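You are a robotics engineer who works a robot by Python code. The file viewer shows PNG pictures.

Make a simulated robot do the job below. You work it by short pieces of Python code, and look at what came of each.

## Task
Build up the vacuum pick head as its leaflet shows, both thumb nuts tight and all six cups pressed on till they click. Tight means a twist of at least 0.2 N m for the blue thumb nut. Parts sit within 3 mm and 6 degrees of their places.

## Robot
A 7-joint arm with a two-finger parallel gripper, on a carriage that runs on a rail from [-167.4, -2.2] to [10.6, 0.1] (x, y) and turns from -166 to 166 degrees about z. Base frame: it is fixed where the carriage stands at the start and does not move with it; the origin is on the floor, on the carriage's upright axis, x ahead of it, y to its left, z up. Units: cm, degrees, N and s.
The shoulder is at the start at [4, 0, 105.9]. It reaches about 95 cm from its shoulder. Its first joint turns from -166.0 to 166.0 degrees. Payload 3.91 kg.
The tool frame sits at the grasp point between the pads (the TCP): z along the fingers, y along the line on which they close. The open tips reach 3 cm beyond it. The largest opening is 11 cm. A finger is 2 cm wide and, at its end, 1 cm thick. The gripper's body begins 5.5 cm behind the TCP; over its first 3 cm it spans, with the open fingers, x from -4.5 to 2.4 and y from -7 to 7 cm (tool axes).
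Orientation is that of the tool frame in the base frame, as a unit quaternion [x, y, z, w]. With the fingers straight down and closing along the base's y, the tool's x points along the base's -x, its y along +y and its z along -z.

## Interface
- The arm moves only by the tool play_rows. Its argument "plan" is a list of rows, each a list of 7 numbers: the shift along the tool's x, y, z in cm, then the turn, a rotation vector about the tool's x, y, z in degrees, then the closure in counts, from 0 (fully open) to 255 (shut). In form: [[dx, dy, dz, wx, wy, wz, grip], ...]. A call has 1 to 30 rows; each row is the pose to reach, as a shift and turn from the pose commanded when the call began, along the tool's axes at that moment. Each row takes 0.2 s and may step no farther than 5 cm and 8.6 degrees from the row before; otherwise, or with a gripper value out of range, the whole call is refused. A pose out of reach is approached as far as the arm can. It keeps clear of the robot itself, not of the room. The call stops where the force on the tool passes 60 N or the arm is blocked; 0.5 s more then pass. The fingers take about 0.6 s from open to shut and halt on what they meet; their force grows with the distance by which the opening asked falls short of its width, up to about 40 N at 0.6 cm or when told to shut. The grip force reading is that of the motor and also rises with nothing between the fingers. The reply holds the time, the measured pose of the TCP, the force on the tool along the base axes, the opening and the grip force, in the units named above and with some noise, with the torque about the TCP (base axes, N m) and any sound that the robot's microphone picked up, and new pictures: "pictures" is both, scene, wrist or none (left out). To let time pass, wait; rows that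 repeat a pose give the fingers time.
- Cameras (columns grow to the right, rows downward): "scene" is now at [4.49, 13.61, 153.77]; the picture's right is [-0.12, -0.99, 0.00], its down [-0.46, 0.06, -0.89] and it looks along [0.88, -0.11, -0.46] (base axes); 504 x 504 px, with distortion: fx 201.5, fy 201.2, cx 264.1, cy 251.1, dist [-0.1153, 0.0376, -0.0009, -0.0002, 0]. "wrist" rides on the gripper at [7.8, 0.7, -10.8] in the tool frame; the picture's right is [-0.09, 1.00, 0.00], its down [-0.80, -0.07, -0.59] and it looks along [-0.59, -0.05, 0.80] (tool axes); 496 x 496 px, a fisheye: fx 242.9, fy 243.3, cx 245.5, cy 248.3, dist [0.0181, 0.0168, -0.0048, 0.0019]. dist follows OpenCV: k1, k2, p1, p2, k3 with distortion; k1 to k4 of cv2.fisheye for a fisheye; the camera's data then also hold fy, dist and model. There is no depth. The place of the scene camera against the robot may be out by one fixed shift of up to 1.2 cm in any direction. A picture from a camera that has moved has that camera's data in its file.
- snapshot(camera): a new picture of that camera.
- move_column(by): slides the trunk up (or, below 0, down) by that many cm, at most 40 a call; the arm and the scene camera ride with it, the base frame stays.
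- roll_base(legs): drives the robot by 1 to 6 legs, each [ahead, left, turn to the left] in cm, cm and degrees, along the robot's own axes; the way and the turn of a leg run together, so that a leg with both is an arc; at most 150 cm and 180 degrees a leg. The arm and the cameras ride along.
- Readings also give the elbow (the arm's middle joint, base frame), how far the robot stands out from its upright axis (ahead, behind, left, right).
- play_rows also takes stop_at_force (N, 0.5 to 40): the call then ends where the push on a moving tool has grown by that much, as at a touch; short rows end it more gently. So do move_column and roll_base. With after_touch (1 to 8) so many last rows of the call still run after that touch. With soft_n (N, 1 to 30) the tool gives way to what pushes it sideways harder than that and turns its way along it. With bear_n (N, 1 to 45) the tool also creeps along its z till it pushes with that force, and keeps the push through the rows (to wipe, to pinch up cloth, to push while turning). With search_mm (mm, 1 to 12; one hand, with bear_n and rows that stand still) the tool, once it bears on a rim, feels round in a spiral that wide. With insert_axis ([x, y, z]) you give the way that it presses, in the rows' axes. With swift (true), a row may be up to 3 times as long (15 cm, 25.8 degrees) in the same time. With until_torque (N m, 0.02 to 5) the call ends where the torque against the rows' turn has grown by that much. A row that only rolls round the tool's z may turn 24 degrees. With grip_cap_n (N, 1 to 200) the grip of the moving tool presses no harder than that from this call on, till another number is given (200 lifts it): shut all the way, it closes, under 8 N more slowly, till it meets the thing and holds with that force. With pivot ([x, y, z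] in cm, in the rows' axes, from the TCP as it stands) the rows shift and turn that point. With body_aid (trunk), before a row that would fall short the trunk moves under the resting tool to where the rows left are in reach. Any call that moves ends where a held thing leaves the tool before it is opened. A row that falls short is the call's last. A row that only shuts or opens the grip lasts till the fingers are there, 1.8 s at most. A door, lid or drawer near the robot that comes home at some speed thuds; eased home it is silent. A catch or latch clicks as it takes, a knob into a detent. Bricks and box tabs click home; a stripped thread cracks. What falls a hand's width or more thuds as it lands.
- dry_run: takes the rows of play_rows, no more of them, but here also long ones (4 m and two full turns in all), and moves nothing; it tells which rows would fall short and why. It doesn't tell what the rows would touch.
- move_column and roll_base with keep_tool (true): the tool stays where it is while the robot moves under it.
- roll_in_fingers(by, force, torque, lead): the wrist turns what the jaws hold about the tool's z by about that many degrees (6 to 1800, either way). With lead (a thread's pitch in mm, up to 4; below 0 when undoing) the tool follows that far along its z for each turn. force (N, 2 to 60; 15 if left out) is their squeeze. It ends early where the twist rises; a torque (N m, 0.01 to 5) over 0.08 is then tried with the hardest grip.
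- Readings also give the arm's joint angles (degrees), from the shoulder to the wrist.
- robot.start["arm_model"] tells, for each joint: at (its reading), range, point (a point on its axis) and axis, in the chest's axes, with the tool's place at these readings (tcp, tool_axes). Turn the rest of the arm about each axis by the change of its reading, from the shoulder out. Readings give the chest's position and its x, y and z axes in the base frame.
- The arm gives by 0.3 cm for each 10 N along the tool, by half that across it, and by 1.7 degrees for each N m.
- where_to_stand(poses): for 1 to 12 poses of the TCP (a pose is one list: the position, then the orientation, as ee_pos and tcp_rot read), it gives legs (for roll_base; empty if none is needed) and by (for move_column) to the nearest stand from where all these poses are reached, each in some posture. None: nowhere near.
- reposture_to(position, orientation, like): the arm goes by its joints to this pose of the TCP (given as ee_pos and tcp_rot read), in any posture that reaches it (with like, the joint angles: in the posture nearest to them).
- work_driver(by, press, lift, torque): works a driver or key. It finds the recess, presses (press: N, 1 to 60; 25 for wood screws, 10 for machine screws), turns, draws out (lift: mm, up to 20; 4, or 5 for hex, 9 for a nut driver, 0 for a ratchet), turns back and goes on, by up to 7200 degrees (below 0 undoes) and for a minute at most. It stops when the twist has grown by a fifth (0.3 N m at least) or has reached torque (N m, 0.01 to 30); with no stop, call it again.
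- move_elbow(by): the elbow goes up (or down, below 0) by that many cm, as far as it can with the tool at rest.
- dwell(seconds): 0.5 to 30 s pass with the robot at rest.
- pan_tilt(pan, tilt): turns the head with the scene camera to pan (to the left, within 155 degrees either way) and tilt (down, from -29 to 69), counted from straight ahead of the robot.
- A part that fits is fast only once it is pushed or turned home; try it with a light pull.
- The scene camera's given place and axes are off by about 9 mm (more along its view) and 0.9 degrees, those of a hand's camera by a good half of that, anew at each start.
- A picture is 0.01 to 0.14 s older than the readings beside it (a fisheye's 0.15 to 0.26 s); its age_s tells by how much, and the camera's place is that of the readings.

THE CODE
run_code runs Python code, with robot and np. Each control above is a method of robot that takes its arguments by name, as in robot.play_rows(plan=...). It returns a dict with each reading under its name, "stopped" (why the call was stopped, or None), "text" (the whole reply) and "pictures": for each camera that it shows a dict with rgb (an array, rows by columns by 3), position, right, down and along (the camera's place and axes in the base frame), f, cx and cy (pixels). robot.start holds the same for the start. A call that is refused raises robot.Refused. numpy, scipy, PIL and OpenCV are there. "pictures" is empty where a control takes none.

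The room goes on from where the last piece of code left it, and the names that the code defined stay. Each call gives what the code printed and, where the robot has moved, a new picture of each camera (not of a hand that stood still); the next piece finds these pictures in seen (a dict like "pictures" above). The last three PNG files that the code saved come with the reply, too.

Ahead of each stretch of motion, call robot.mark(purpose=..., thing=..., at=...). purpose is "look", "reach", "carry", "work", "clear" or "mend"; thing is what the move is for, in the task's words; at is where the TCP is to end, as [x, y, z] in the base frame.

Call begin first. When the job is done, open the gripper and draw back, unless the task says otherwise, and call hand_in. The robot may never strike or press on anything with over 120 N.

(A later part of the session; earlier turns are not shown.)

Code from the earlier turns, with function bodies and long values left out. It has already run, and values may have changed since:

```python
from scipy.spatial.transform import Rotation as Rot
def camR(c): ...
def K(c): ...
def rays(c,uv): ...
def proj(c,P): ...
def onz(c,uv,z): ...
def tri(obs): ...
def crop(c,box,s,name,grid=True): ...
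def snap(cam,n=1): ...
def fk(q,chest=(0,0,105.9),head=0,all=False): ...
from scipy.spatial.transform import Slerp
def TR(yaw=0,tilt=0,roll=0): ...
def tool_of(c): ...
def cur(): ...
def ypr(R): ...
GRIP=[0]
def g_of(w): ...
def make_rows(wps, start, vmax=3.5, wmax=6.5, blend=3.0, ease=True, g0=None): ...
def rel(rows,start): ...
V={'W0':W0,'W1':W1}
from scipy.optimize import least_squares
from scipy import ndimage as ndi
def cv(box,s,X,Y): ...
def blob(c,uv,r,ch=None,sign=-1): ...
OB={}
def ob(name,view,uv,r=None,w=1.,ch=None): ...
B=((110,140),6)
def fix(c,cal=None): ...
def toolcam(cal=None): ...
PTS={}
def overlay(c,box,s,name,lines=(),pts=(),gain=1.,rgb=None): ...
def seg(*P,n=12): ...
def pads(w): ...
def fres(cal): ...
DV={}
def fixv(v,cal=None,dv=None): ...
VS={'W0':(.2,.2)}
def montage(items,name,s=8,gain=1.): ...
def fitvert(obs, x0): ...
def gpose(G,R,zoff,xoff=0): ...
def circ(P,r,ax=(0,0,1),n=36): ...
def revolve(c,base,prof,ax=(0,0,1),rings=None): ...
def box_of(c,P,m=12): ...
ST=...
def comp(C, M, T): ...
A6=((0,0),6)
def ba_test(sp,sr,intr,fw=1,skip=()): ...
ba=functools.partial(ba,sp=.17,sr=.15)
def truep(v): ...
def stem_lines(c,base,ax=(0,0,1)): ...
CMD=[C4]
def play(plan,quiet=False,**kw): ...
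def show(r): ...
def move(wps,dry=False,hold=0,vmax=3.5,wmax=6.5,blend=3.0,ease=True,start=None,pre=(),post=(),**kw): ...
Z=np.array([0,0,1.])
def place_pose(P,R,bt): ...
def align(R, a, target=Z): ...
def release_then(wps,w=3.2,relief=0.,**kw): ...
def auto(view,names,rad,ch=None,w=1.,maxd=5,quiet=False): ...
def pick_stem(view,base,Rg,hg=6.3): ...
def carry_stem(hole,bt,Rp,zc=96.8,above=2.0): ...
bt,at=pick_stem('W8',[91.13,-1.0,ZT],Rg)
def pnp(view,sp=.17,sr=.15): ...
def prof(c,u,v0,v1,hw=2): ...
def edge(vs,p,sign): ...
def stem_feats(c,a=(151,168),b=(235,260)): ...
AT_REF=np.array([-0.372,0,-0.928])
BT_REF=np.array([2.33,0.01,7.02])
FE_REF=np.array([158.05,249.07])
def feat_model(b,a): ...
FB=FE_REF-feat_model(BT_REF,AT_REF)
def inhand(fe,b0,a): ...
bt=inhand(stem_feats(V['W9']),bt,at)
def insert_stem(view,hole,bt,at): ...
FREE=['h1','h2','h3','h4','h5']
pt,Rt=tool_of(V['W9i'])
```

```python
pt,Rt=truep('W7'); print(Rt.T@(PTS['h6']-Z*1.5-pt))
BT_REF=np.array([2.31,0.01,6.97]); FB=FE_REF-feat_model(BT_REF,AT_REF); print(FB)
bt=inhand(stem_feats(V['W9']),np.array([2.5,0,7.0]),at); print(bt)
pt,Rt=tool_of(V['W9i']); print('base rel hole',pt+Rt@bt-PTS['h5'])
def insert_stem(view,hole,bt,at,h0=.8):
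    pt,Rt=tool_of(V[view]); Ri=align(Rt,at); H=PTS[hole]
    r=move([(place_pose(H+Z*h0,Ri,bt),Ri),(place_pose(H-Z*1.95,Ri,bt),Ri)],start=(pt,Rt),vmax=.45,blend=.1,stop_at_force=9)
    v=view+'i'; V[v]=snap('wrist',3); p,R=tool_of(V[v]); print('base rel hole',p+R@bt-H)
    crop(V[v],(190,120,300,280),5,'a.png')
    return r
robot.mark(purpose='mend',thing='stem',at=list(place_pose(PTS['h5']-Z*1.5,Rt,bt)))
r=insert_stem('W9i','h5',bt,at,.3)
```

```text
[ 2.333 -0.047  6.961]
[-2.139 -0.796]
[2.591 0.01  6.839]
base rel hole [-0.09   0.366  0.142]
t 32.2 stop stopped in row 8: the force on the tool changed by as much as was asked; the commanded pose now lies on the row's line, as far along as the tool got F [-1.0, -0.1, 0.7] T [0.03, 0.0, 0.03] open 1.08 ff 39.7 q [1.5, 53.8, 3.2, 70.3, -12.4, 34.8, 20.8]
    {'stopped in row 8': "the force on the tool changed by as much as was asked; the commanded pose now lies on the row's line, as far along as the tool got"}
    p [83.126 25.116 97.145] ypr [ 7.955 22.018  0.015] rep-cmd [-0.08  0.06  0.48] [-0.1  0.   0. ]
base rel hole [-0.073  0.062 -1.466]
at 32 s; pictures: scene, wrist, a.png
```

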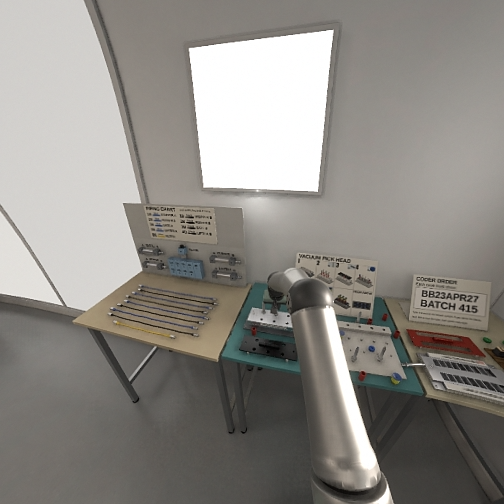

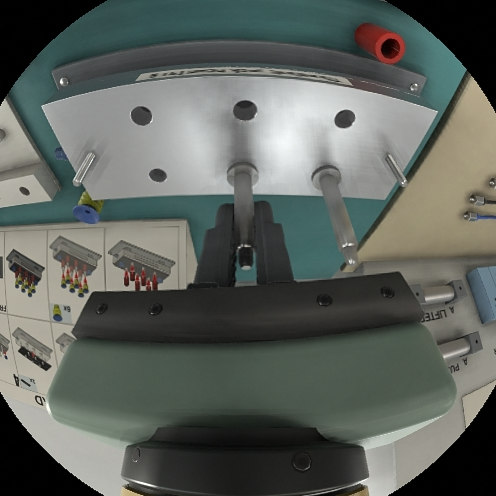

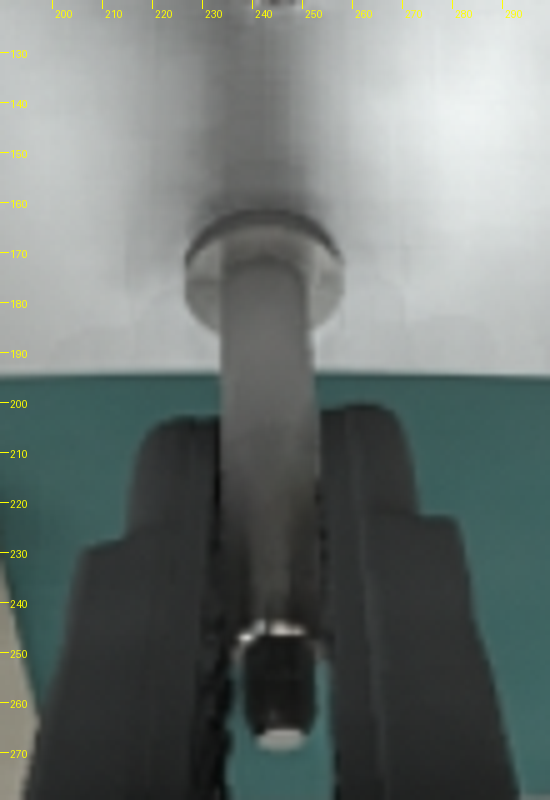

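```python
FREE.remove('h5')
x=fitvert([('W3',(86.3,75.6),'tip'),('W3',(101.8,30.0),'col'),('W2',(164.7,211.3),'tip'),('W2',(170.5,181.5),'col'),('W4',cv(*A6,586,1551),'tip')],[90,-15])
x=fitvert([('W3',(86.3,75.6),94.55),('W3',(101.8,30.0),87.65),('W4',cv(*A6,586,1551),94.55)],[90,-15])
ST['s5']=[x[0],x[1],85.75]
def release_then(wps,w=3.2,relief=0.,hold=1,**kw):
    st=CMD[0]; p=st[0]+Z*relief; g=g_of(w)
    rows=([(p,st[1],GRIP[0])] if relief else [])+[(p,st[1],g)]
    rows+=make_rows(wps,(p,st[1]),g0=g,**kw); rows+=[rows[-1]]*hold
    while rows:
        ch,rows=rows[:30],rows[30:]; r=play(rel(ch,st)); st=ch[-1][:2]
        if r['stopped']: break
    return r
def goto_stem(s,Rg,view):
    pg=gpose(np.array(ST[s])+Z*6.3,Rg,1.3); pre=pg-Rg[:,2]*6.5
    robot.mark(purpose='reach',thing='stem',at=list(pg))
    p,R=CMD[0]
    r=release_then([(p+Z*8+[-1,0,0],R),([pre[0]-1,pre[1]+6,104.5],Rg,g_of(4)),(pre,Rg)])
    V[view]=snap('wrist',4); VS[view]=(.04,.06)
    auto(view,['k0','k1','k2','k3','k4','k5'],.58,maxd=6)
    c=fixv(view); b=np.array(ST[s])
    overlay(c,box_of(c,[b,b+[0,0,9]],25),8,'a.png',stem_lines(c,b))
Rg=TR(-4,22); goto_stem('s5',Rg,'W10')
```

```text
[ 90.07  -14.808  87.458  94.431] ['col', 'tip'] [ 0.3 -0.4  0.2 -0.4 -0.7  0.7  0.1  0.6 -0.4 -0.1]
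[ 89.994 -14.733] [] [ 0.2 -0.2  0.  -0.  -0.4  0.5]
t 36.5 stop None F [0.2, 1.1, 0.6] T [0.0, -0.01, 0.0] open 3.99 ff 0.0 q [37.0, 55.3, 7.2, 64.1, -3.7, 39.2, -7.8]
    p [ 87.113 -14.549  99.087] ypr [-3.84  21.967 -0.148] rep-cmd [ 0.03 -0.02 -0.19] [ 0.2 -0.  -0.1]
k0 [-1. -1.] | k1 [-1.6 -1. ] | k2 [-1.9 -1.2] | k3 [-2.3 -1.3] | k4 [-2.2 -1.4] | k5 [-1.6 -1.3] |
at 37 s; pictures: scene, wrist, a.png
```

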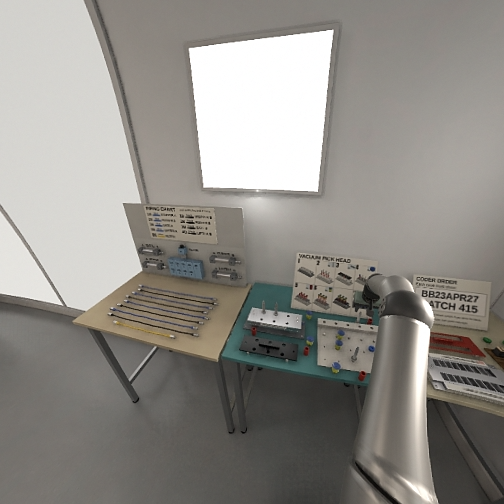

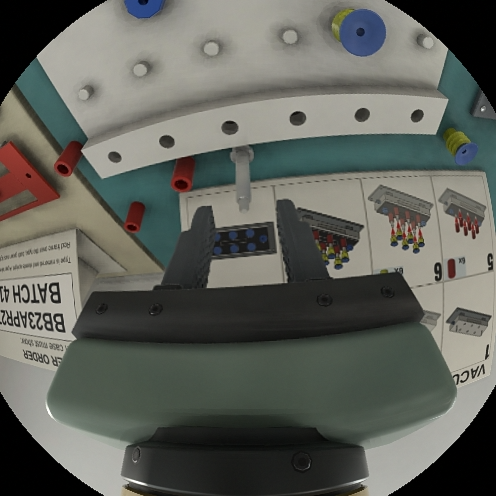

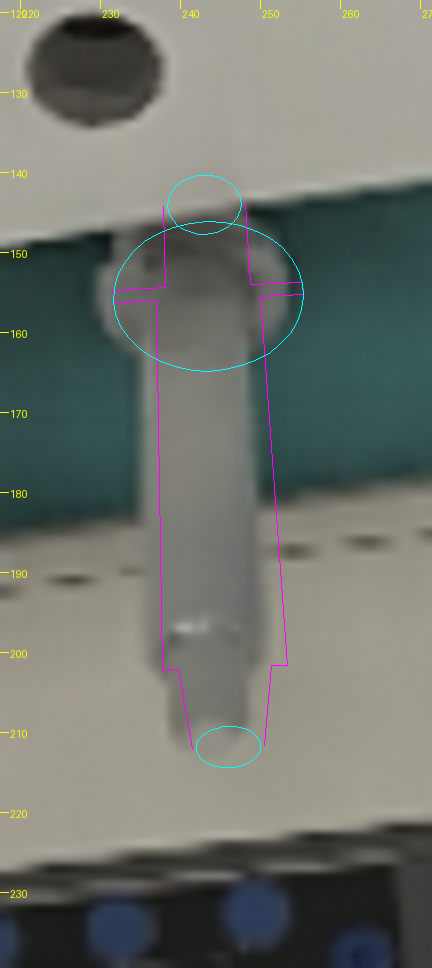

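```python
VS['W10']=(.12,.1); pnp('W10')
x=fitvert([('W10',(243.3,210.5),94.55),('W10',(241.3,154.3),87.65)],[90,-15]); ST['s5']=[x[0],x[1],85.75]
def pick_stem(view,base,Rg,hg=6.3):
    pg=gpose(np.array(base)+Z*hg,Rg,1.3)
    r=move([(pg,Rg,g_of(2.8))],start=tool_of(V[view]),vmax=2.5,post=[g_of(2.2),g_of(1.6),255])
    v=view+'g'; V[v]=snap('wrist',3); VS[v]=(.03,.05); p,R=tool_of(V[v])
    b=R.T@(np.array(base)-p); print('bt',b)
    assert 1.0<r['opening']<1.25
    return b,R.T@Z
bt,at=pick_stem('W10',ST['s5'],Rg)
auto('W10g',['k0','k1','k2','k3','k4','k5'],.58)
def over_hole(hole,Rp,view):
    global bt
    r=move(carry_stem(hole,bt,Rp),hold=1)
    V[view]=snap('wrist',4); auto(view,FREE,.62)
    fe=stem_feats(V[view]); bt=inhand(fe,bt,at); print(fe,bt)
    c=fixv(view); pt,Rt=truep(view); b=pt+Rt@bt
    overlay(c,(215,125,275,280),6,'a.png',stem_lines(c,b,Rt@at)+[circ(PTS[hole],.62)])
over_hole('h4',TR(6,22),'W11')
```

```text
pnp [ 0.055  0.18   0.127 -0.074 -0.031 -0.014] res [-0.1 -0.   0.  -0.  -0.   0.1  0.1  0.   0.2  0.  -0.2 -0.1] true-cmd [ 0.092  0.149 -0.06 ]
[ 89.998 -14.772] [] [-0.1 -0.1  0.1  0.1]
t 38.8 stop None F [-0.2, 0.2, 0.3] T [0.0, -0.03, 0.02] open 1.08 ff 39.5 q [36.3, 64.3, 7.0, 55.7, -3.7, 38.3, -8.1]
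    {'mean force': [-0.23, -0.2, 0.27]}
    p [ 89.695 -14.808  93.468] ypr [-3.927 22.233 -0.039] rep-cmd [ 0.21 -0.1   0.02] [ 0.2  0.2 -0.2]
bt [2.643 0.061 7.258]
k0 [-0.7  1.8] | k1 [-0.8  1.9] | k2 [-0.7  1.8] | k3 [-0.5  1.8] | k4 [-0.2  1.6] | k5 [0.6 1.7] | 
t 42.4 stop None F [-0.1, -0.1, 0.3] T [0.0, -0.01, 0.0] open 1.07 ff 40.0 q [6.8, 48.0, 3.4, 75.2, -10.2, 35.4, 16.2]
    p [ 83.167  18.734 101.028] ypr [ 5.985 22.08  -0.015] rep-cmd [-0.03 -0.26  0.02] [-0.   0.1 -0. ]
h1 [-1.1  0.3] | h2 [-0.7  0.2] | h3 [-0.6 -0.1] | h4 [-0.7  0.2] | 
(np.float64(154.81542417138394), np.float64(245.38593488431573)) [2.536 0.01  7.047]
at 42 s; pictures: scene, wrist, a.png
```

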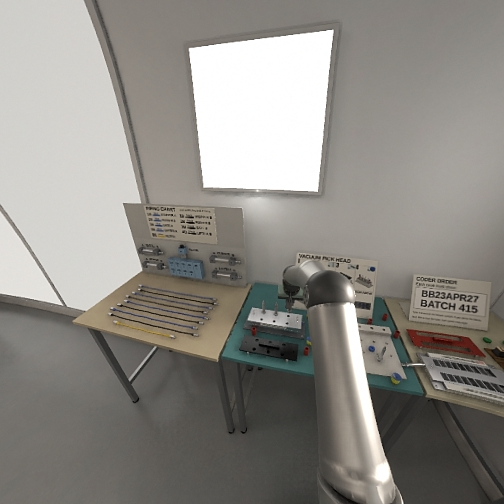

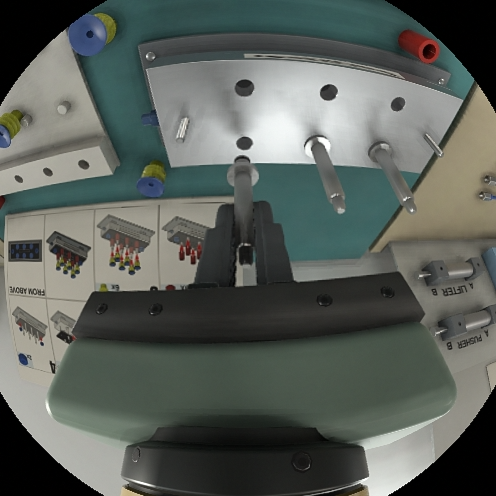

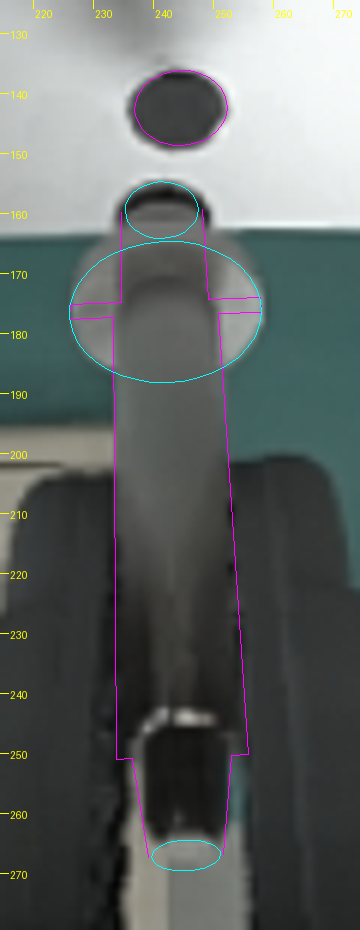

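```python
def insert_stem(hole,bt,at,view,h0=.45):
    pt,Rt=cur(); st=((pt+CMD[0][0])/2,Rt); Ri=align(Rt,at); H=PTS[hole]
    if h0: r=move([(place_pose(H+Z*h0,Ri,bt),Ri)],start=st,vmax=.8,hold=1,quiet=True)
    pt,Rt=cur(); print('before',pt+Rt@bt-H)
    r=move([(place_pose(H+Z*min(h0 or .3,.3),Ri,bt),Ri),(place_pose(H-Z*1.95,Ri,bt),Ri)],start=(pt,Rt),vmax=.45,blend=.1,stop_at_force=9)
    v=view+'i'; V[v]=snap('wrist',3); p,R=tool_of(V[v]); d=p+R@bt-H; print('base rel hole',d)
    crop(V[v],(190,120,300,280),5,'a.png')
    if not r['stopped']: CMD[0]=(CMD[0][0],CMD[0][1])
    return r
r=insert_stem('h4',bt,at,'W11')
```

```text
before [0.071 0.02  0.42 ]
t 45.8 stop stopped in row 7: the force on the tool changed by as much as was asked; the commanded pose now lies on the row's line, as far along as the tool got F [0.3, 0.2, 0.1] T [-0.02, -0.02, 0.01] open 1.07 ff 40.0 q [6.1, 51.0, 2.6, 75.9, -10.4, 31.7, 17.0]
    {'stopped in row 7': "the force on the tool changed by as much as was asked; the commanded pose now lies on the row's line, as far along as the tool got"}
    p [83.163 18.974 97.43 ] ypr [ 5.864 22.043  0.008] rep-cmd [ 0.1  -0.19  0.59] [-0.2 -0.2  0.1]
base rel hole [-0.001 -0.069 -1.34 ]
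at 46 s; pictures: scene, wrist, a.png
```

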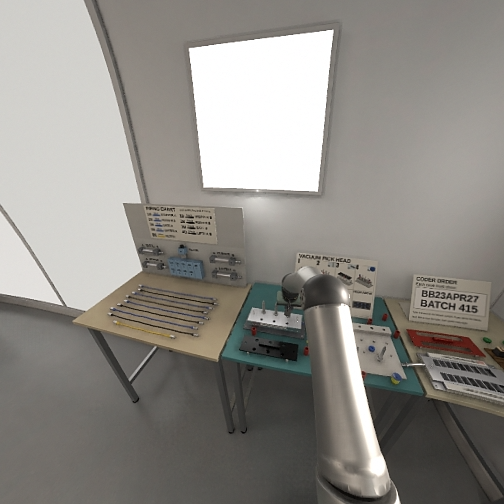

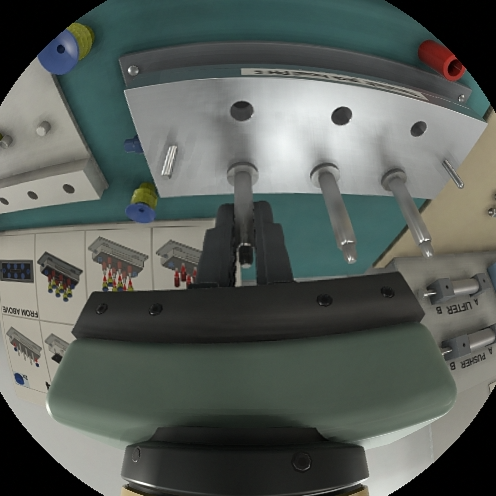

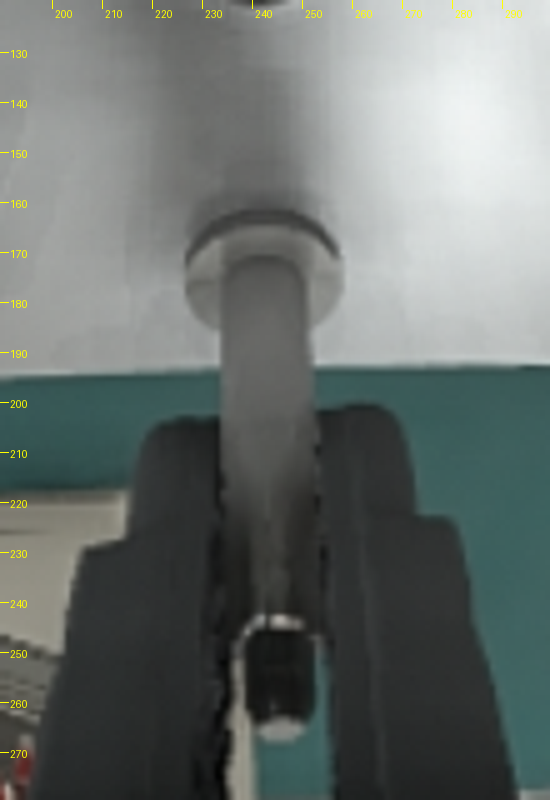

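```python
FREE.remove('h4')
VS['W11']=(.06,.06); VS['W11i']=(.03,.05); auto('W11i',FREE,.62)
ob('c3','W10',(359.5,32),8,ch=2)
ba(verbose=['k2','h1','h2','h3'])
x=fitvert([('W2',(164,72),94.95),('W2',(176.3,56.3),88.05),('W1',(261.3,231.5),94.95),('W1',(259.9,214.5),88.05)],[69,-10]); ST['s2']=[x[0],x[1],86.15]
x=fitvert([('W2',(77,109),94.95),('W2',(101,85),88.05),('W1',(202,228),94.95),('W1',(206.5,212.2),88.05)],[71,-21]); ST['s3']=[x[0],x[1],86.15]
Rg=TR(0,22); goto_stem('s2',Rg,'W12')
```

```text
h1 [-1.6  1.1] | h2 [-0.8  1. ] | h3 [-0.5  0.8] | 
CAL [-0.168  0.086  0.181  0.096 -0.413  0.319] sd [0.027 0.022 0.04  0.06  0.109 0.049] rms 0.1447388397643263
fres [-0.3 -0.7  0.2  0.2  0.5 -0.2  0.  -0.1  0.4 -0.3 -0.5  0.1 -0.2 -0. ]
k2 [ 86.591 -15.255  88.293] sd [0.05 0.03 0.06] {'W2': [-0.0, -0.0], 'W1': [-0.0, 0.0], 'W1b': [0.0, 0.0], 'W4': [-0.0, -0.0], 'W5': [-0.0, 0.0], 'W8': [-0.0, -0.1], 'W5g': [0.1, 0.0], 'W10': [0.0, 0.1], 'W10g': [-0.0, -0.0]}
h1 [78.677 18.991 91.295] sd [0.04 0.02 0.04] {'W2': [-0.0, -0.1], 'W0': [-0.0, 0.0], 'W4': [0.1, 0.0], 'W5': [-0.0, -0.0], 'W6': [-0.1, -0.1], 'W7': [-0.0, 0.0], 'W9i': [-0.2, -0.0], 'W5g': [-0.5, 0.2], 'W11': [0.1, -0.1], 'W11i': [0.3, -0.0]}
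h2 [78.606 25.002 91.282] sd [0.04 0.02 0.05] {'W2': [0.0, 0.0], 'W0': [0.0, -0.1], 'W4': [0.0, -0.0], 'W6': [-0.1, 0.0], 'W7': [-0.1, 0.0], 'W9': [0.0, 0.0], 'W9i': [0.1, 0.1], 'W11': [-0.0, -0.0], 'W11i': [-0.1, -0.1]}
h3 [78.525 31.007 91.287] sd [0.05 0.03 0.06] {'W2': [0.1, 0.0], 'W0': [-0.1, 0.1], 'W6': [0.0, 0.1], 'W7': [-0.0, -0.3], 'W9': [0.0, 0.0], 'W9i': [0.0, 0.0], 'W11': [0.0, 0.1], 'W11i': [-0.1, -0.1]}
[ 68.262 -10.106] [] [-0.6  0.8  0.3 -1.   0.5  0.9  0.1 -0.5]
[ 70.422 -20.898] [] [ 0.3 -0.2 -0.3 -0.4 -0.5  1.5  0.1 -0.7]
t 49.6 stop None F [-0.1, 0.1, 0.3] T [0.0, 0.04, 0.01] open 3.96 ff 0.0 q [45.9, 27.7, 12.8, 117.6, -0.3, 13.8, -15.5]
    p [ 65.46  -10.242  99.766] ypr [ 0.172 22.124 -0.028] rep-cmd [ 0.12 -0.14  0.08] [ 0.2  0.1 -0. ]
k0 [-2.6 -1. ] | k1 [4.  9.9] | k2 [-3.2 -0.8] | k3 [-3.4 -0.9] | k4 [-0.8  6. ] | k5 [-3.4 -0.8] |
at 50 s; pictures: scene, wrist, a.png
```

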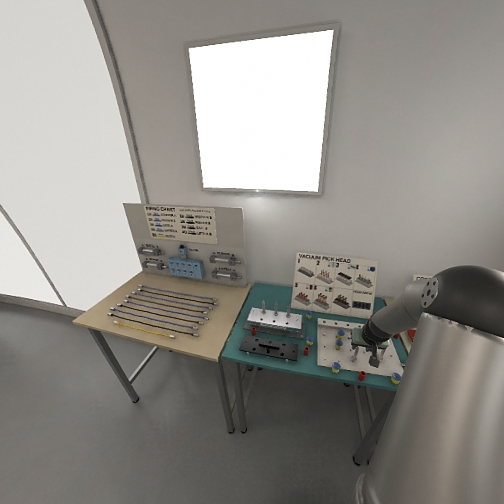

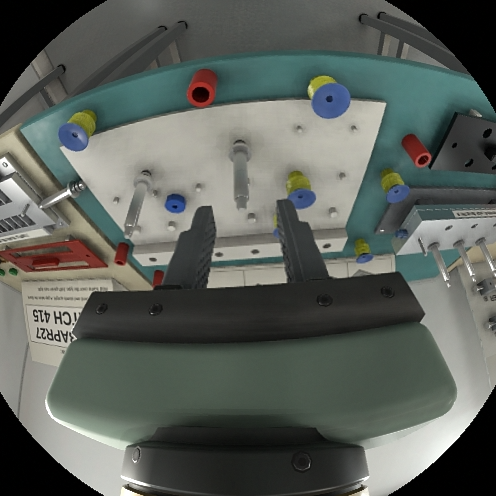

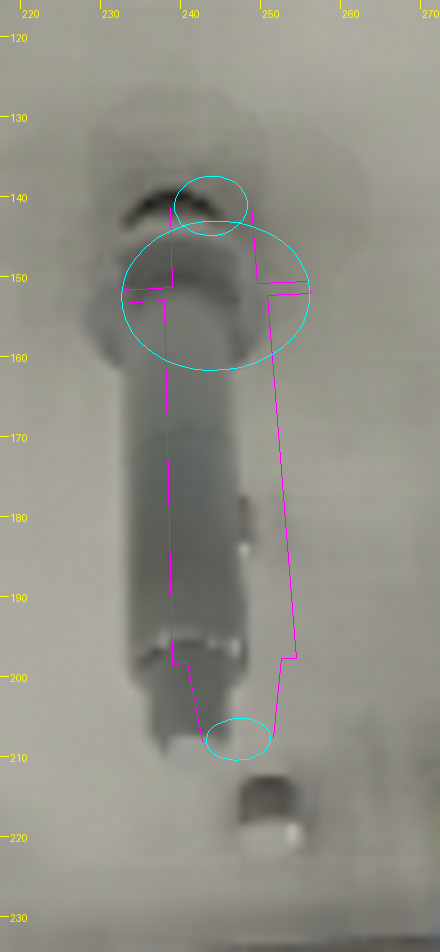

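```python
OB['k1'].pop('W12',None);OB['k4'].pop('W12',None)
ob('r3','W12',(200.5,94),9,ch=0);ob('c5','W12',(329,98.5),5,ch=2);ob('c6','W12',(73,135),4,ch=2);ob('n1','W12',(173.5,205),3.5,ch=2);ob('r2','W12',(423.5,159),6,ch=0);ob('c4','W12',(301,194.5),3.5,ch=2)
VS['W12']=(.3,.15)
ba(verbose=['r3','c5','c6','n1','r2','c4']); print(DV['W12'])
x=fitvert([('W12',(241.3,208.5),94.95),('W12',(238.7,153.5),88.05)],[69,-10])
x=fitvert([('W12',(241.3,208.5),'tip'),('W12',(238.7,153.5),'col'),('W2',(164,72),'tip'),('W2',(176.3,56.3),'col'),('W1',(261.3,231.5),'tip'),('W1',(259.9,214.5),'col')],[69,-10])
crop(V['W12'],(20,160,160,250),10,'a.png')
```

```text
moved n1 W12 (173.5, 205) (np.float64(174.45595000347217), np.float64(206.33893421036166))
moved c4 W12 (301, 194.5) (np.float64(300.0545798564275), np.float64(196.1515605713831))
CAL [-0.165  0.085  0.184  0.096 -0.431  0.318] sd [0.027 0.021 0.04  0.059 0.105 0.048] rms 0.14477083152064704
fres [-0.3 -0.7  0.2  0.2  0.5 -0.2  0.  -0.1  0.4 -0.3 -0.5  0.1 -0.2 -0. ]
n1 [ 75.256 -18.713  87.801] sd [0.06 0.05 0.08] {'W2': [-0.2, 0.2], 'W1': [0.1, -0.0], 'W1b': [0.1, 0.1], 'W4': [0.1, -0.1], 'W12': [-0.1, 0.0]}
c4 [73.417 -4.174 89.564] sd [0.04 0.04 0.07] {'W2': [-0.3, 0.1], 'W1': [0.2, -0.4], 'W4': [0.0, -0.1], 'W5': [0.0, 0.1], 'W12': [0.1, 0.0]}
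c5 [62.666 -2.498 88.872] sd [0.06 0.05 0.15] {'W2': [-0.1, 0.1], 'W1': [-0.1, 0.2], 'W12': [0.1, -0.1]}
c6 [ 62.333 -24.49   89.042] sd [0.08 0.09 0.14] {'W1': [-0.2, 0.2], 'W1b': [0.1, 0.1], 'W0': [-0.0, 0.4], 'W12': [-0.0, -0.1]}
r3 [ 61.534 -12.337  89.128] sd [0.07 0.05 0.13] {'W1': [0.0, -0.1], 'W1b': [0.0, -0.0], 'W0': [0.1, -0.2], 'W2': [-0.4, 0.2], 'W12': [-0.0, 0.1]}
r2 [68.476  9.173 89.165] sd [0.04 0.06 0.11] {'W4': [0.0, -0.1], 'W2': [0.1, 0.1], 'W12': [-0.1, 0.0]}
[-0.054  0.5    0.179 -0.022 -0.049  0.022]
[ 68.444 -10.109] [] [-0.5 -0.   0.6  0. ]
[ 68.235 -10.091  88.345  95.056] ['col', 'tip'] [-0.5 -0.8  0.6  0.1 -0.7  0.8 -0.1 -0.7  0.7  1.1  0.3  0.1]
at 50 s; pictures: a.png
```

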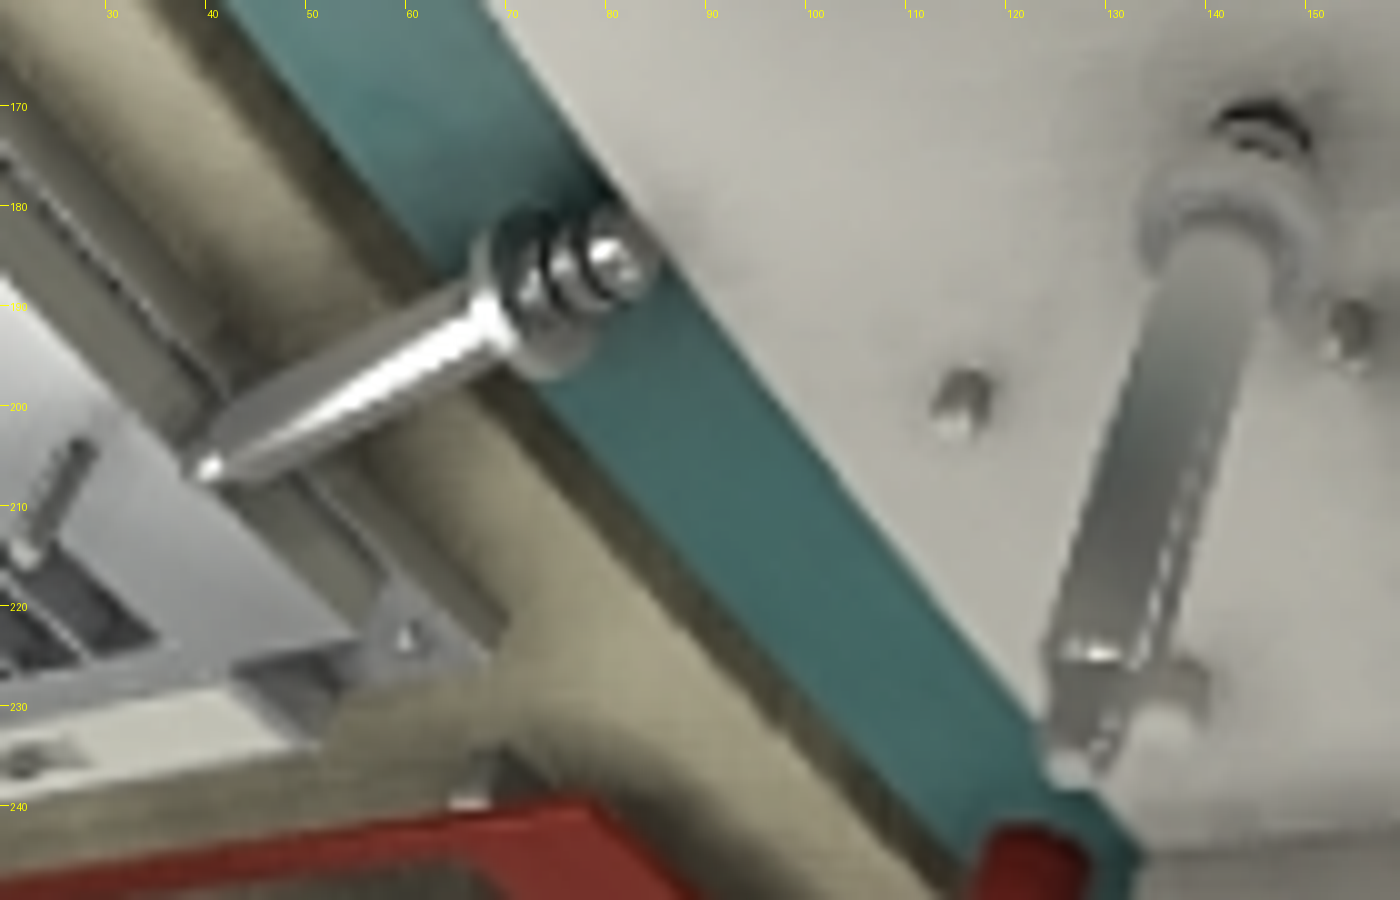

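```python
def make_rows(wps,start,vmax=3.5,wmax=6.5,blend=3.0,ease=True,g0=None):
    p0,Rs=start; g=GRIP[0] if g0 is None else g0
    P=[np.array(p0,float)];RR=[Rs];G=[g]
    for w in wps:
        P.append(np.array(w[0],float));RR.append(RR[-1] if w[1] is None else w[1]);G.append(G[-1] if len(w)<3 or w[2] is None else w[2])
    L=[max(np.linalg.norm(P[i+1]-P[i])/vmax,np.degrees(Rot.from_matrix(RR[i].T@RR[i+1]).magnitude())/wmax,1e-3) for i in range(len(P)-1)]
    S=np.r_[0,np.cumsum(L)]; T=S[-1]
    sl=Slerp(S,Rot.from_matrix(np.array(RR))); P=np.array(P)
    def pos(s):
        for i in range(1,len(P)-1):
            b=min(blend/vmax,L[i-1]/2,L[i]/2)
            if b>0 and abs(s-S[i])<b:
                u=(s-S[i]+b)/(2*b); A=P[i]-(P[i]-P[i-1])*b/L[i-1]; B=P[i]+(P[i+1]-P[i])*b/L[i]
                return (1-u)**2*A+2*u*(1-u)*P[i]+u*u*B
        return np.array([np.interp(s,S,P[:,k]) for k in range(3)])
    if ease:
        if T>3.5: v=np.r_[.4,.8,np.ones(max(0,int(np.ceil(T-2.82)))),.8,.5,.24,.08]
        elif T>1.5: v=np.r_[.5,np.ones(int(np.ceil(T-1.5))),.65,.27,.08]
        else: v=np.array([.6,.7,.2])
    else: v=np.ones(max(1,int(np.ceil(T-1e-6))))
    ss=np.minimum(np.cumsum(v)/v.sum()*T,T)
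    return [(pos(s),sl(s).as_matrix(),float(np.interp(s,S,G))) for s in ss]
ST['s2']=[68.33,-10.1,86.2]
bt,at=pick_stem('W12',ST['s2'],Rg)
over_hole('h3',TR(6,22),'W13')
```

```text
t 51.9 stop None F [-1.5, -0.2, 2.4] T [0.0, -0.01, 0.04] open 1.09 ff 39.4 q [42.5, 37.3, 10.0, 113.7, -1.3, 8.2, -14.6]
    {'mean force': [-0.21, -0.06, 0.45]}
    p [ 67.882 -10.052  93.477] ypr [ 0.135 21.978  0.009] rep-cmd [ 0.17 -0.08 -0.14] [ 0.3  0.1 -0. ]
bt [ 2.308 -0.05   6.916]
t 55.8 stop None F [0.3, 0.1, 0.3] T [0.01, 0.0, 0.04] open 1.09 ff 39.5 q [-9.0, 47.7, -2.5, 76.5, -10.8, 35.3, 29.2]
    p [ 78.068  31.108 100.545] ypr [ 6.156 22.271  0.023] rep-cmd [-0.    0.1  -0.02] [0.2 0.3 0. ]
h1 [ 1.7 -1.4] | h2 [ 1.5 -1.2] | h3 [ 1.2 -1.1] | 
(np.float64(160.5141475094399), np.float64(254.09606122330192)) [2.193 0.01  6.716]
at 56 s; pictures: scene, wrist, a.png
```

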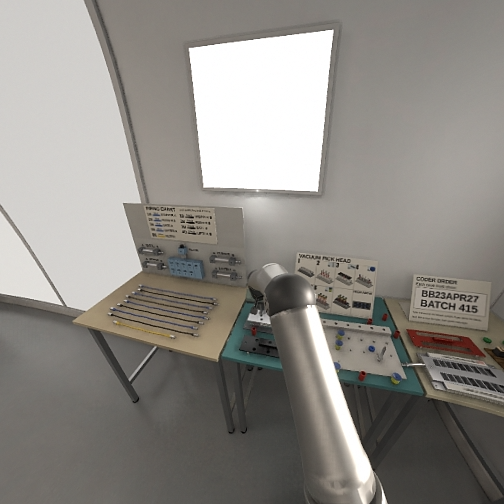

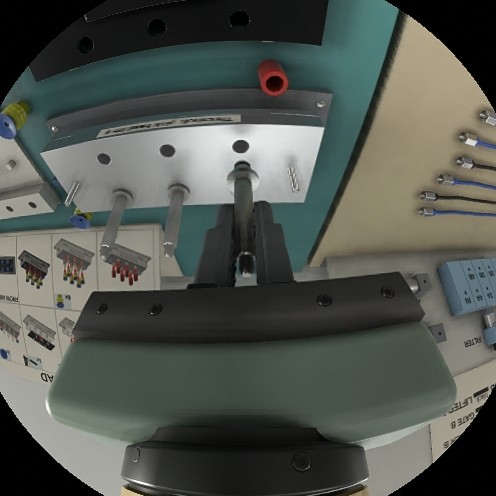

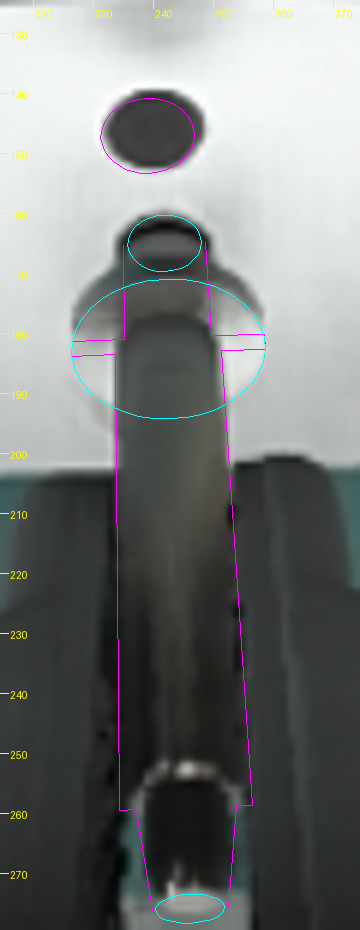

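```python
VS['W13']=(.1,.08)
r=insert_stem('h3',bt,at,'W13')
p,R=cur(); d=p+R@bt-PTS['h3']
if d[2]<-1.15:
    FREE.remove('h3')
    x=fitvert([('W12',(126.3,235.7),'tip'),('W12',(141.3,184),'col'),('W2',(77,109),'tip'),('W2',(101,85),'col'),('W1',(206.5,212.2),'col')],[71,-21]); ST['s3']=[x[0],x[1],86.2]
    import shutil; shutil.copy('a.png','b.png')
    if not r['stopped']: CMD[0]=CMD[0]; play([list(CMD[0][1].T@(Z*.4))+[0,0,0,255]],quiet=True)
    Rg=TR(-6,22); goto_stem('s3',Rg,'W14')
```

```text
before [-0.02  -0.075  0.402]
t 59.1 stop None F [1.8, -1.0, 7.7] T [-0.04, -0.02, 0.03] open 1.09 ff 40.1 q [-9.2, 50.9, -3.1, 77.0, -10.9, 31.9, 29.7]
    p [77.955 31.1   96.839] ypr [ 6.206 22.238 -0.067] rep-cmd [-0.09  0.14  0.4 ] [ 0.1  0.4 -0.2]
base rel hole [-0.063  0.151 -1.494]
[ 70.406 -20.854  88.34   95.069] ['col', 'tip'] [ 0.   0.   0.5 -0.3  0.1  0.  -0.9  0.3  0.2 -0.1]
t 64.8 stop None F [0.5, -0.9, -0.5] T [-0.01, 0.02, -0.01] open 4.0 ff 0.1 q [53.7, 33.3, 11.0, 107.0, 4.0, 19.1, -23.3]
    p [ 67.688 -20.449  99.765] ypr [-5.818 22.316 -0.102] rep-cmd [0.19 0.1  0.03] [ 0.2  0.3 -0.1]
k0 [-0.4  0.1] | k1 [-0.3  0. ] | k2 [-3.1  8.5] | k3 [-0.3  0.1] | k4 [-0.1  0.1] | k5 [-0.1  0.1] |
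at 65 s; pictures: scene, wrist, b.png, a.png
```

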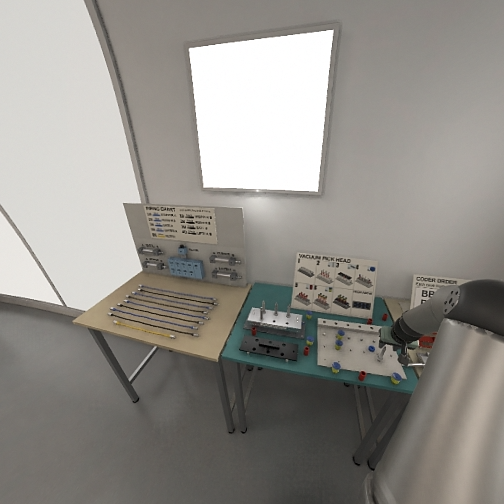

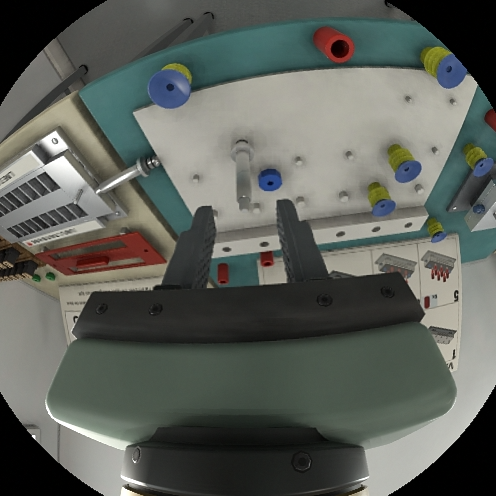

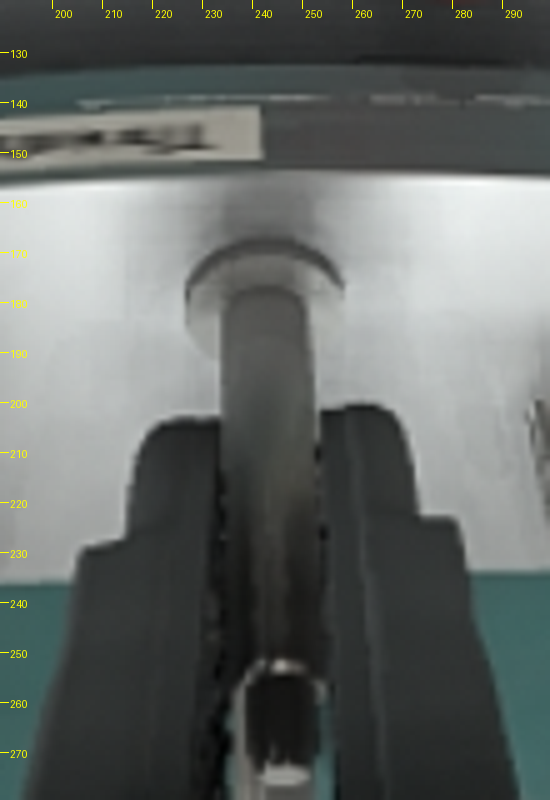

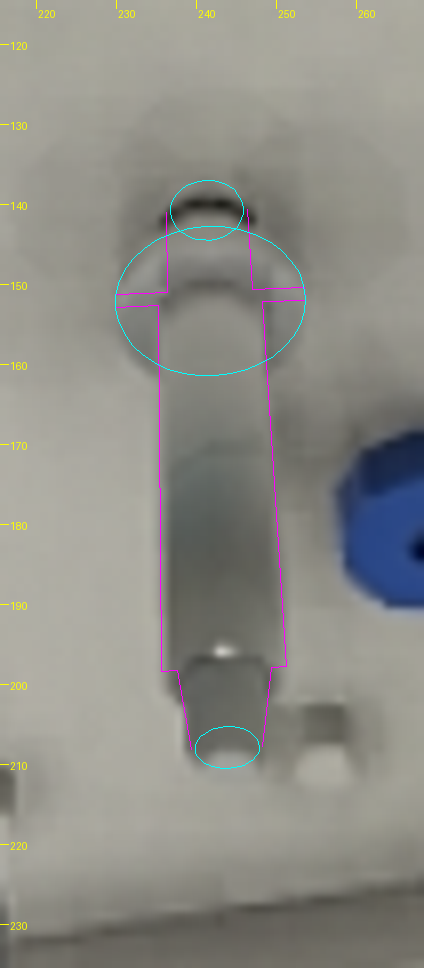

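```python
ST['s3']=[70.45,-20.86,86.35]
bt,at=pick_stem('W14',ST['s3'],Rg)
over_hole('h2',TR(4,22),'W15')
crop(V['W14g'],(0,120,200,280),7,'b.png')
```

```text
t 67.0 stop None F [0.1, 0.0, -0.7] T [0.02, -0.05, 0.02] open 1.09 ff 39.6 q [51.8, 41.8, 9.8, 102.7, 3.3, 15.0, -23.0]
    {'mean force': [0.27, 0.2, 0.24]}
    p [ 69.848 -20.854  93.987] ypr [-5.725 22.181  0.035] rep-cmd [0.1  0.05 0.18] [ 0.5  0.5 -0.1]
bt [2.328 0.049 7.298]
t 71.3 stop None F [0.0, 0.9, -0.9] T [-0.03, -0.01, -0.02] open 1.09 ff 40.1 q [-4.4, 43.9, -3.1, 83.7, -8.7, 31.6, 25.0]
    p [ 77.833  24.918 100.72 ] ypr [ 3.981 22.161  0.29 ] rep-cmd [-0.2   0.01 -0.2 ] [-0.   0.2  0.3]
h1 [ 0.7 -1.8] | h2 [ 0.4 -0. ] | 
(np.float64(157.12963671598618), np.float64(248.1971647636)) [2.352 0.01  7.043]
at 71 s; pictures: scene, wrist, a.png, b.png
```

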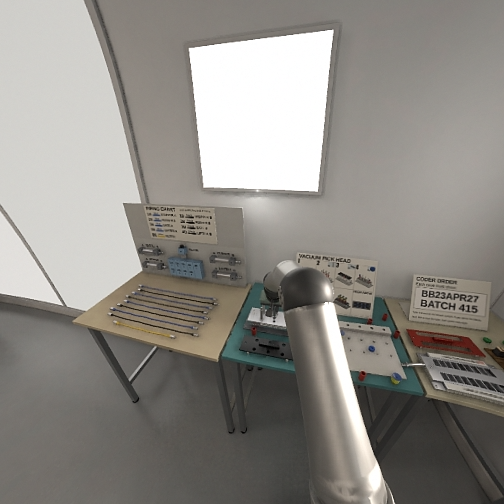

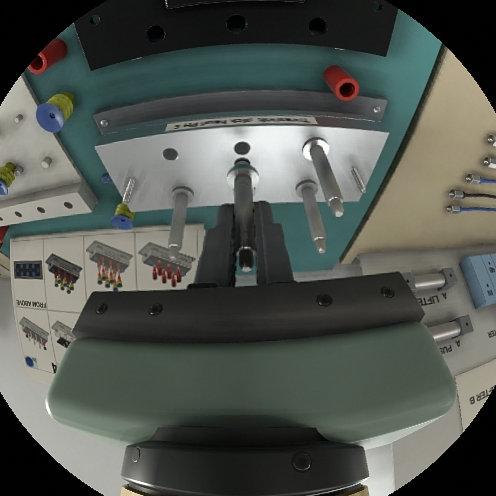

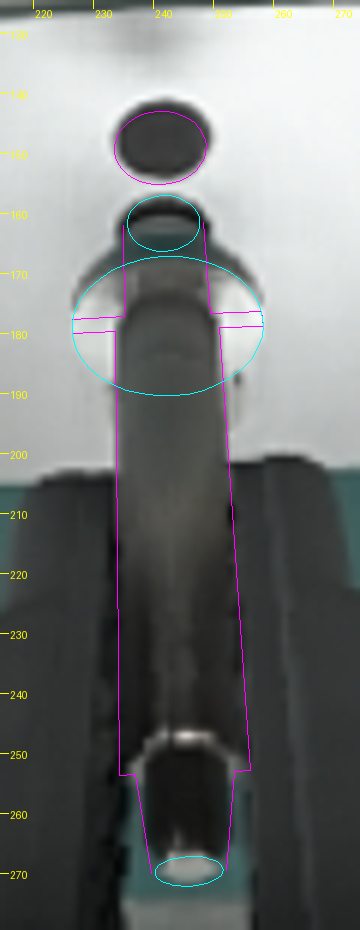

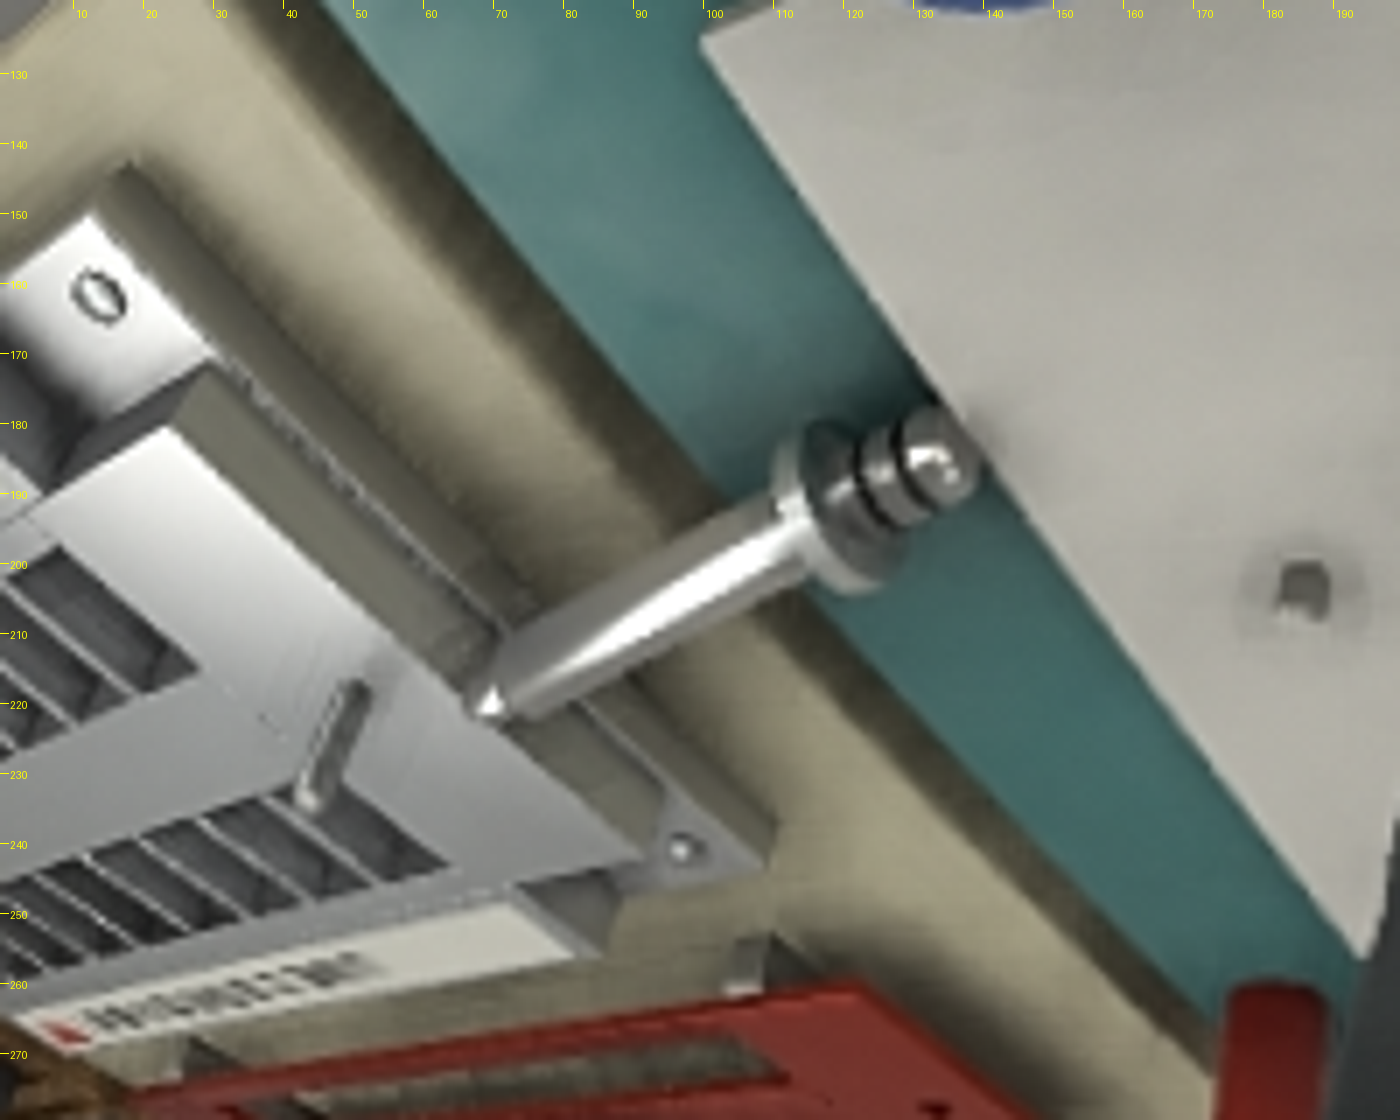

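```python
OB['h2'].pop('W15',None); OB['h1'].pop('W15',None); OB['k2'].pop('W14',None)
r=insert_stem('h2',bt,at,'W15')
G7=((0,120),7); G10=((20,160),10)
c14=fixv('W14g');c12=fixv('W12');c1=fixv('W1');c2=fixv('W2');c1b=fixv('W1b')
print('spigot',tri([(c14,cv(*G7,943,463)),(c12,cv(*G10,622,257)),(c2,(53.7,93.3)),(c1,(167.5,198.5))]))
print('collar',tri([(c14,cv(*G7,840,508)),(c12,cv(*G10,530,297)),(c2,(44.0,97.5)),(c1,(158.6,198.3))]))
print('tip',tri([(c14,cv(*G7,485,701)),(c12,cv(*G10,203,468)),(c2,(13.5,115)),(c1,(127.5,197.3))]))
print('stud top',tri([(c14,cv(*G7,308,798)),(c12,cv(*G10,24,553)),(c1,(117.3,195.3))]))
print('stud base',tri([(c14,cv(*G7,356,688)),(c12,cv(*G10,86,443)),(c1,(120.8,191.3))]))
print('block corner',tri([(c14,cv(*G7,650,857)),(c12,cv(*G10,357,636)),(c1,cv(*B,108,433))]))
print('block corner2',tri([(c14,cv(*G7,168,425)),(c1,cv(*B,108,178))]))
```

```text
before [0.005 0.102 0.499]
t 75.1 stop stopped in row 9: the force on the tool changed by as much as was asked; the commanded pose now lies on the row's line, as far along as the tool got F [-2.8, 0.0, 1.0] T [0.01, 0.14, -0.03] open 1.09 ff 39.9 q [-4.6, 47.5, -3.6, 83.3, -8.8, 28.7, 25.4]
    {'stopped in row 9': "the force on the tool changed by as much as was asked; the commanded pose now lies on the row's line, as far along as the tool got"}
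    p [78.136 24.942 97.223] ypr [ 4.26  21.997 -0.134] rep-cmd [-0.08  0.14  0.43] [ 0.4 -0.  -0.2]
base rel hole [-0.015 -0.033 -1.471]
spigot (array([ 70.003, -29.699,  86.934]), [array([ 1.2, -0.8]), array([0.2, 0.1]), array([-0.6, -0.4]), array([-0.3,  0.3])])
collar (array([ 70.25 , -31.564,  86.967]), [array([-0.4, -0. ]), array([-0.3,  0.2]), array([0.5, 0. ]), array([ 0.1, -0.1])])
tip (array([ 70.963, -38.385,  87.86 ]), [array([-0.1, -0.1]), array([-0.5,  0.1]), array([0.5, 0.1]), array([ 0.1, -0. ])])
stud top (array([ 69.742, -39.806,  90.004]), [array([ 0.5, -0.2]), array([-0.4,  0.1]), array([0. , 0.1])])
stud base (array([ 69.813, -39.929,  88.022]), [array([ 0.8, -0.7]), array([-0.8,  0.1]), array([0. , 0.3])])
block corner (array([ 74.671, -38.274,  88.047]), [array([-0.9, -1.2]), array([-0.4, -0.2]), array([0.2, 1. ])])
block corner2 (array([ 64.696, -38.498,  88.003]), [array([-0.9, -1.7]), array([-0.1,  0.8])])
at 75 s; pictures: scene, wrist, a.png
```

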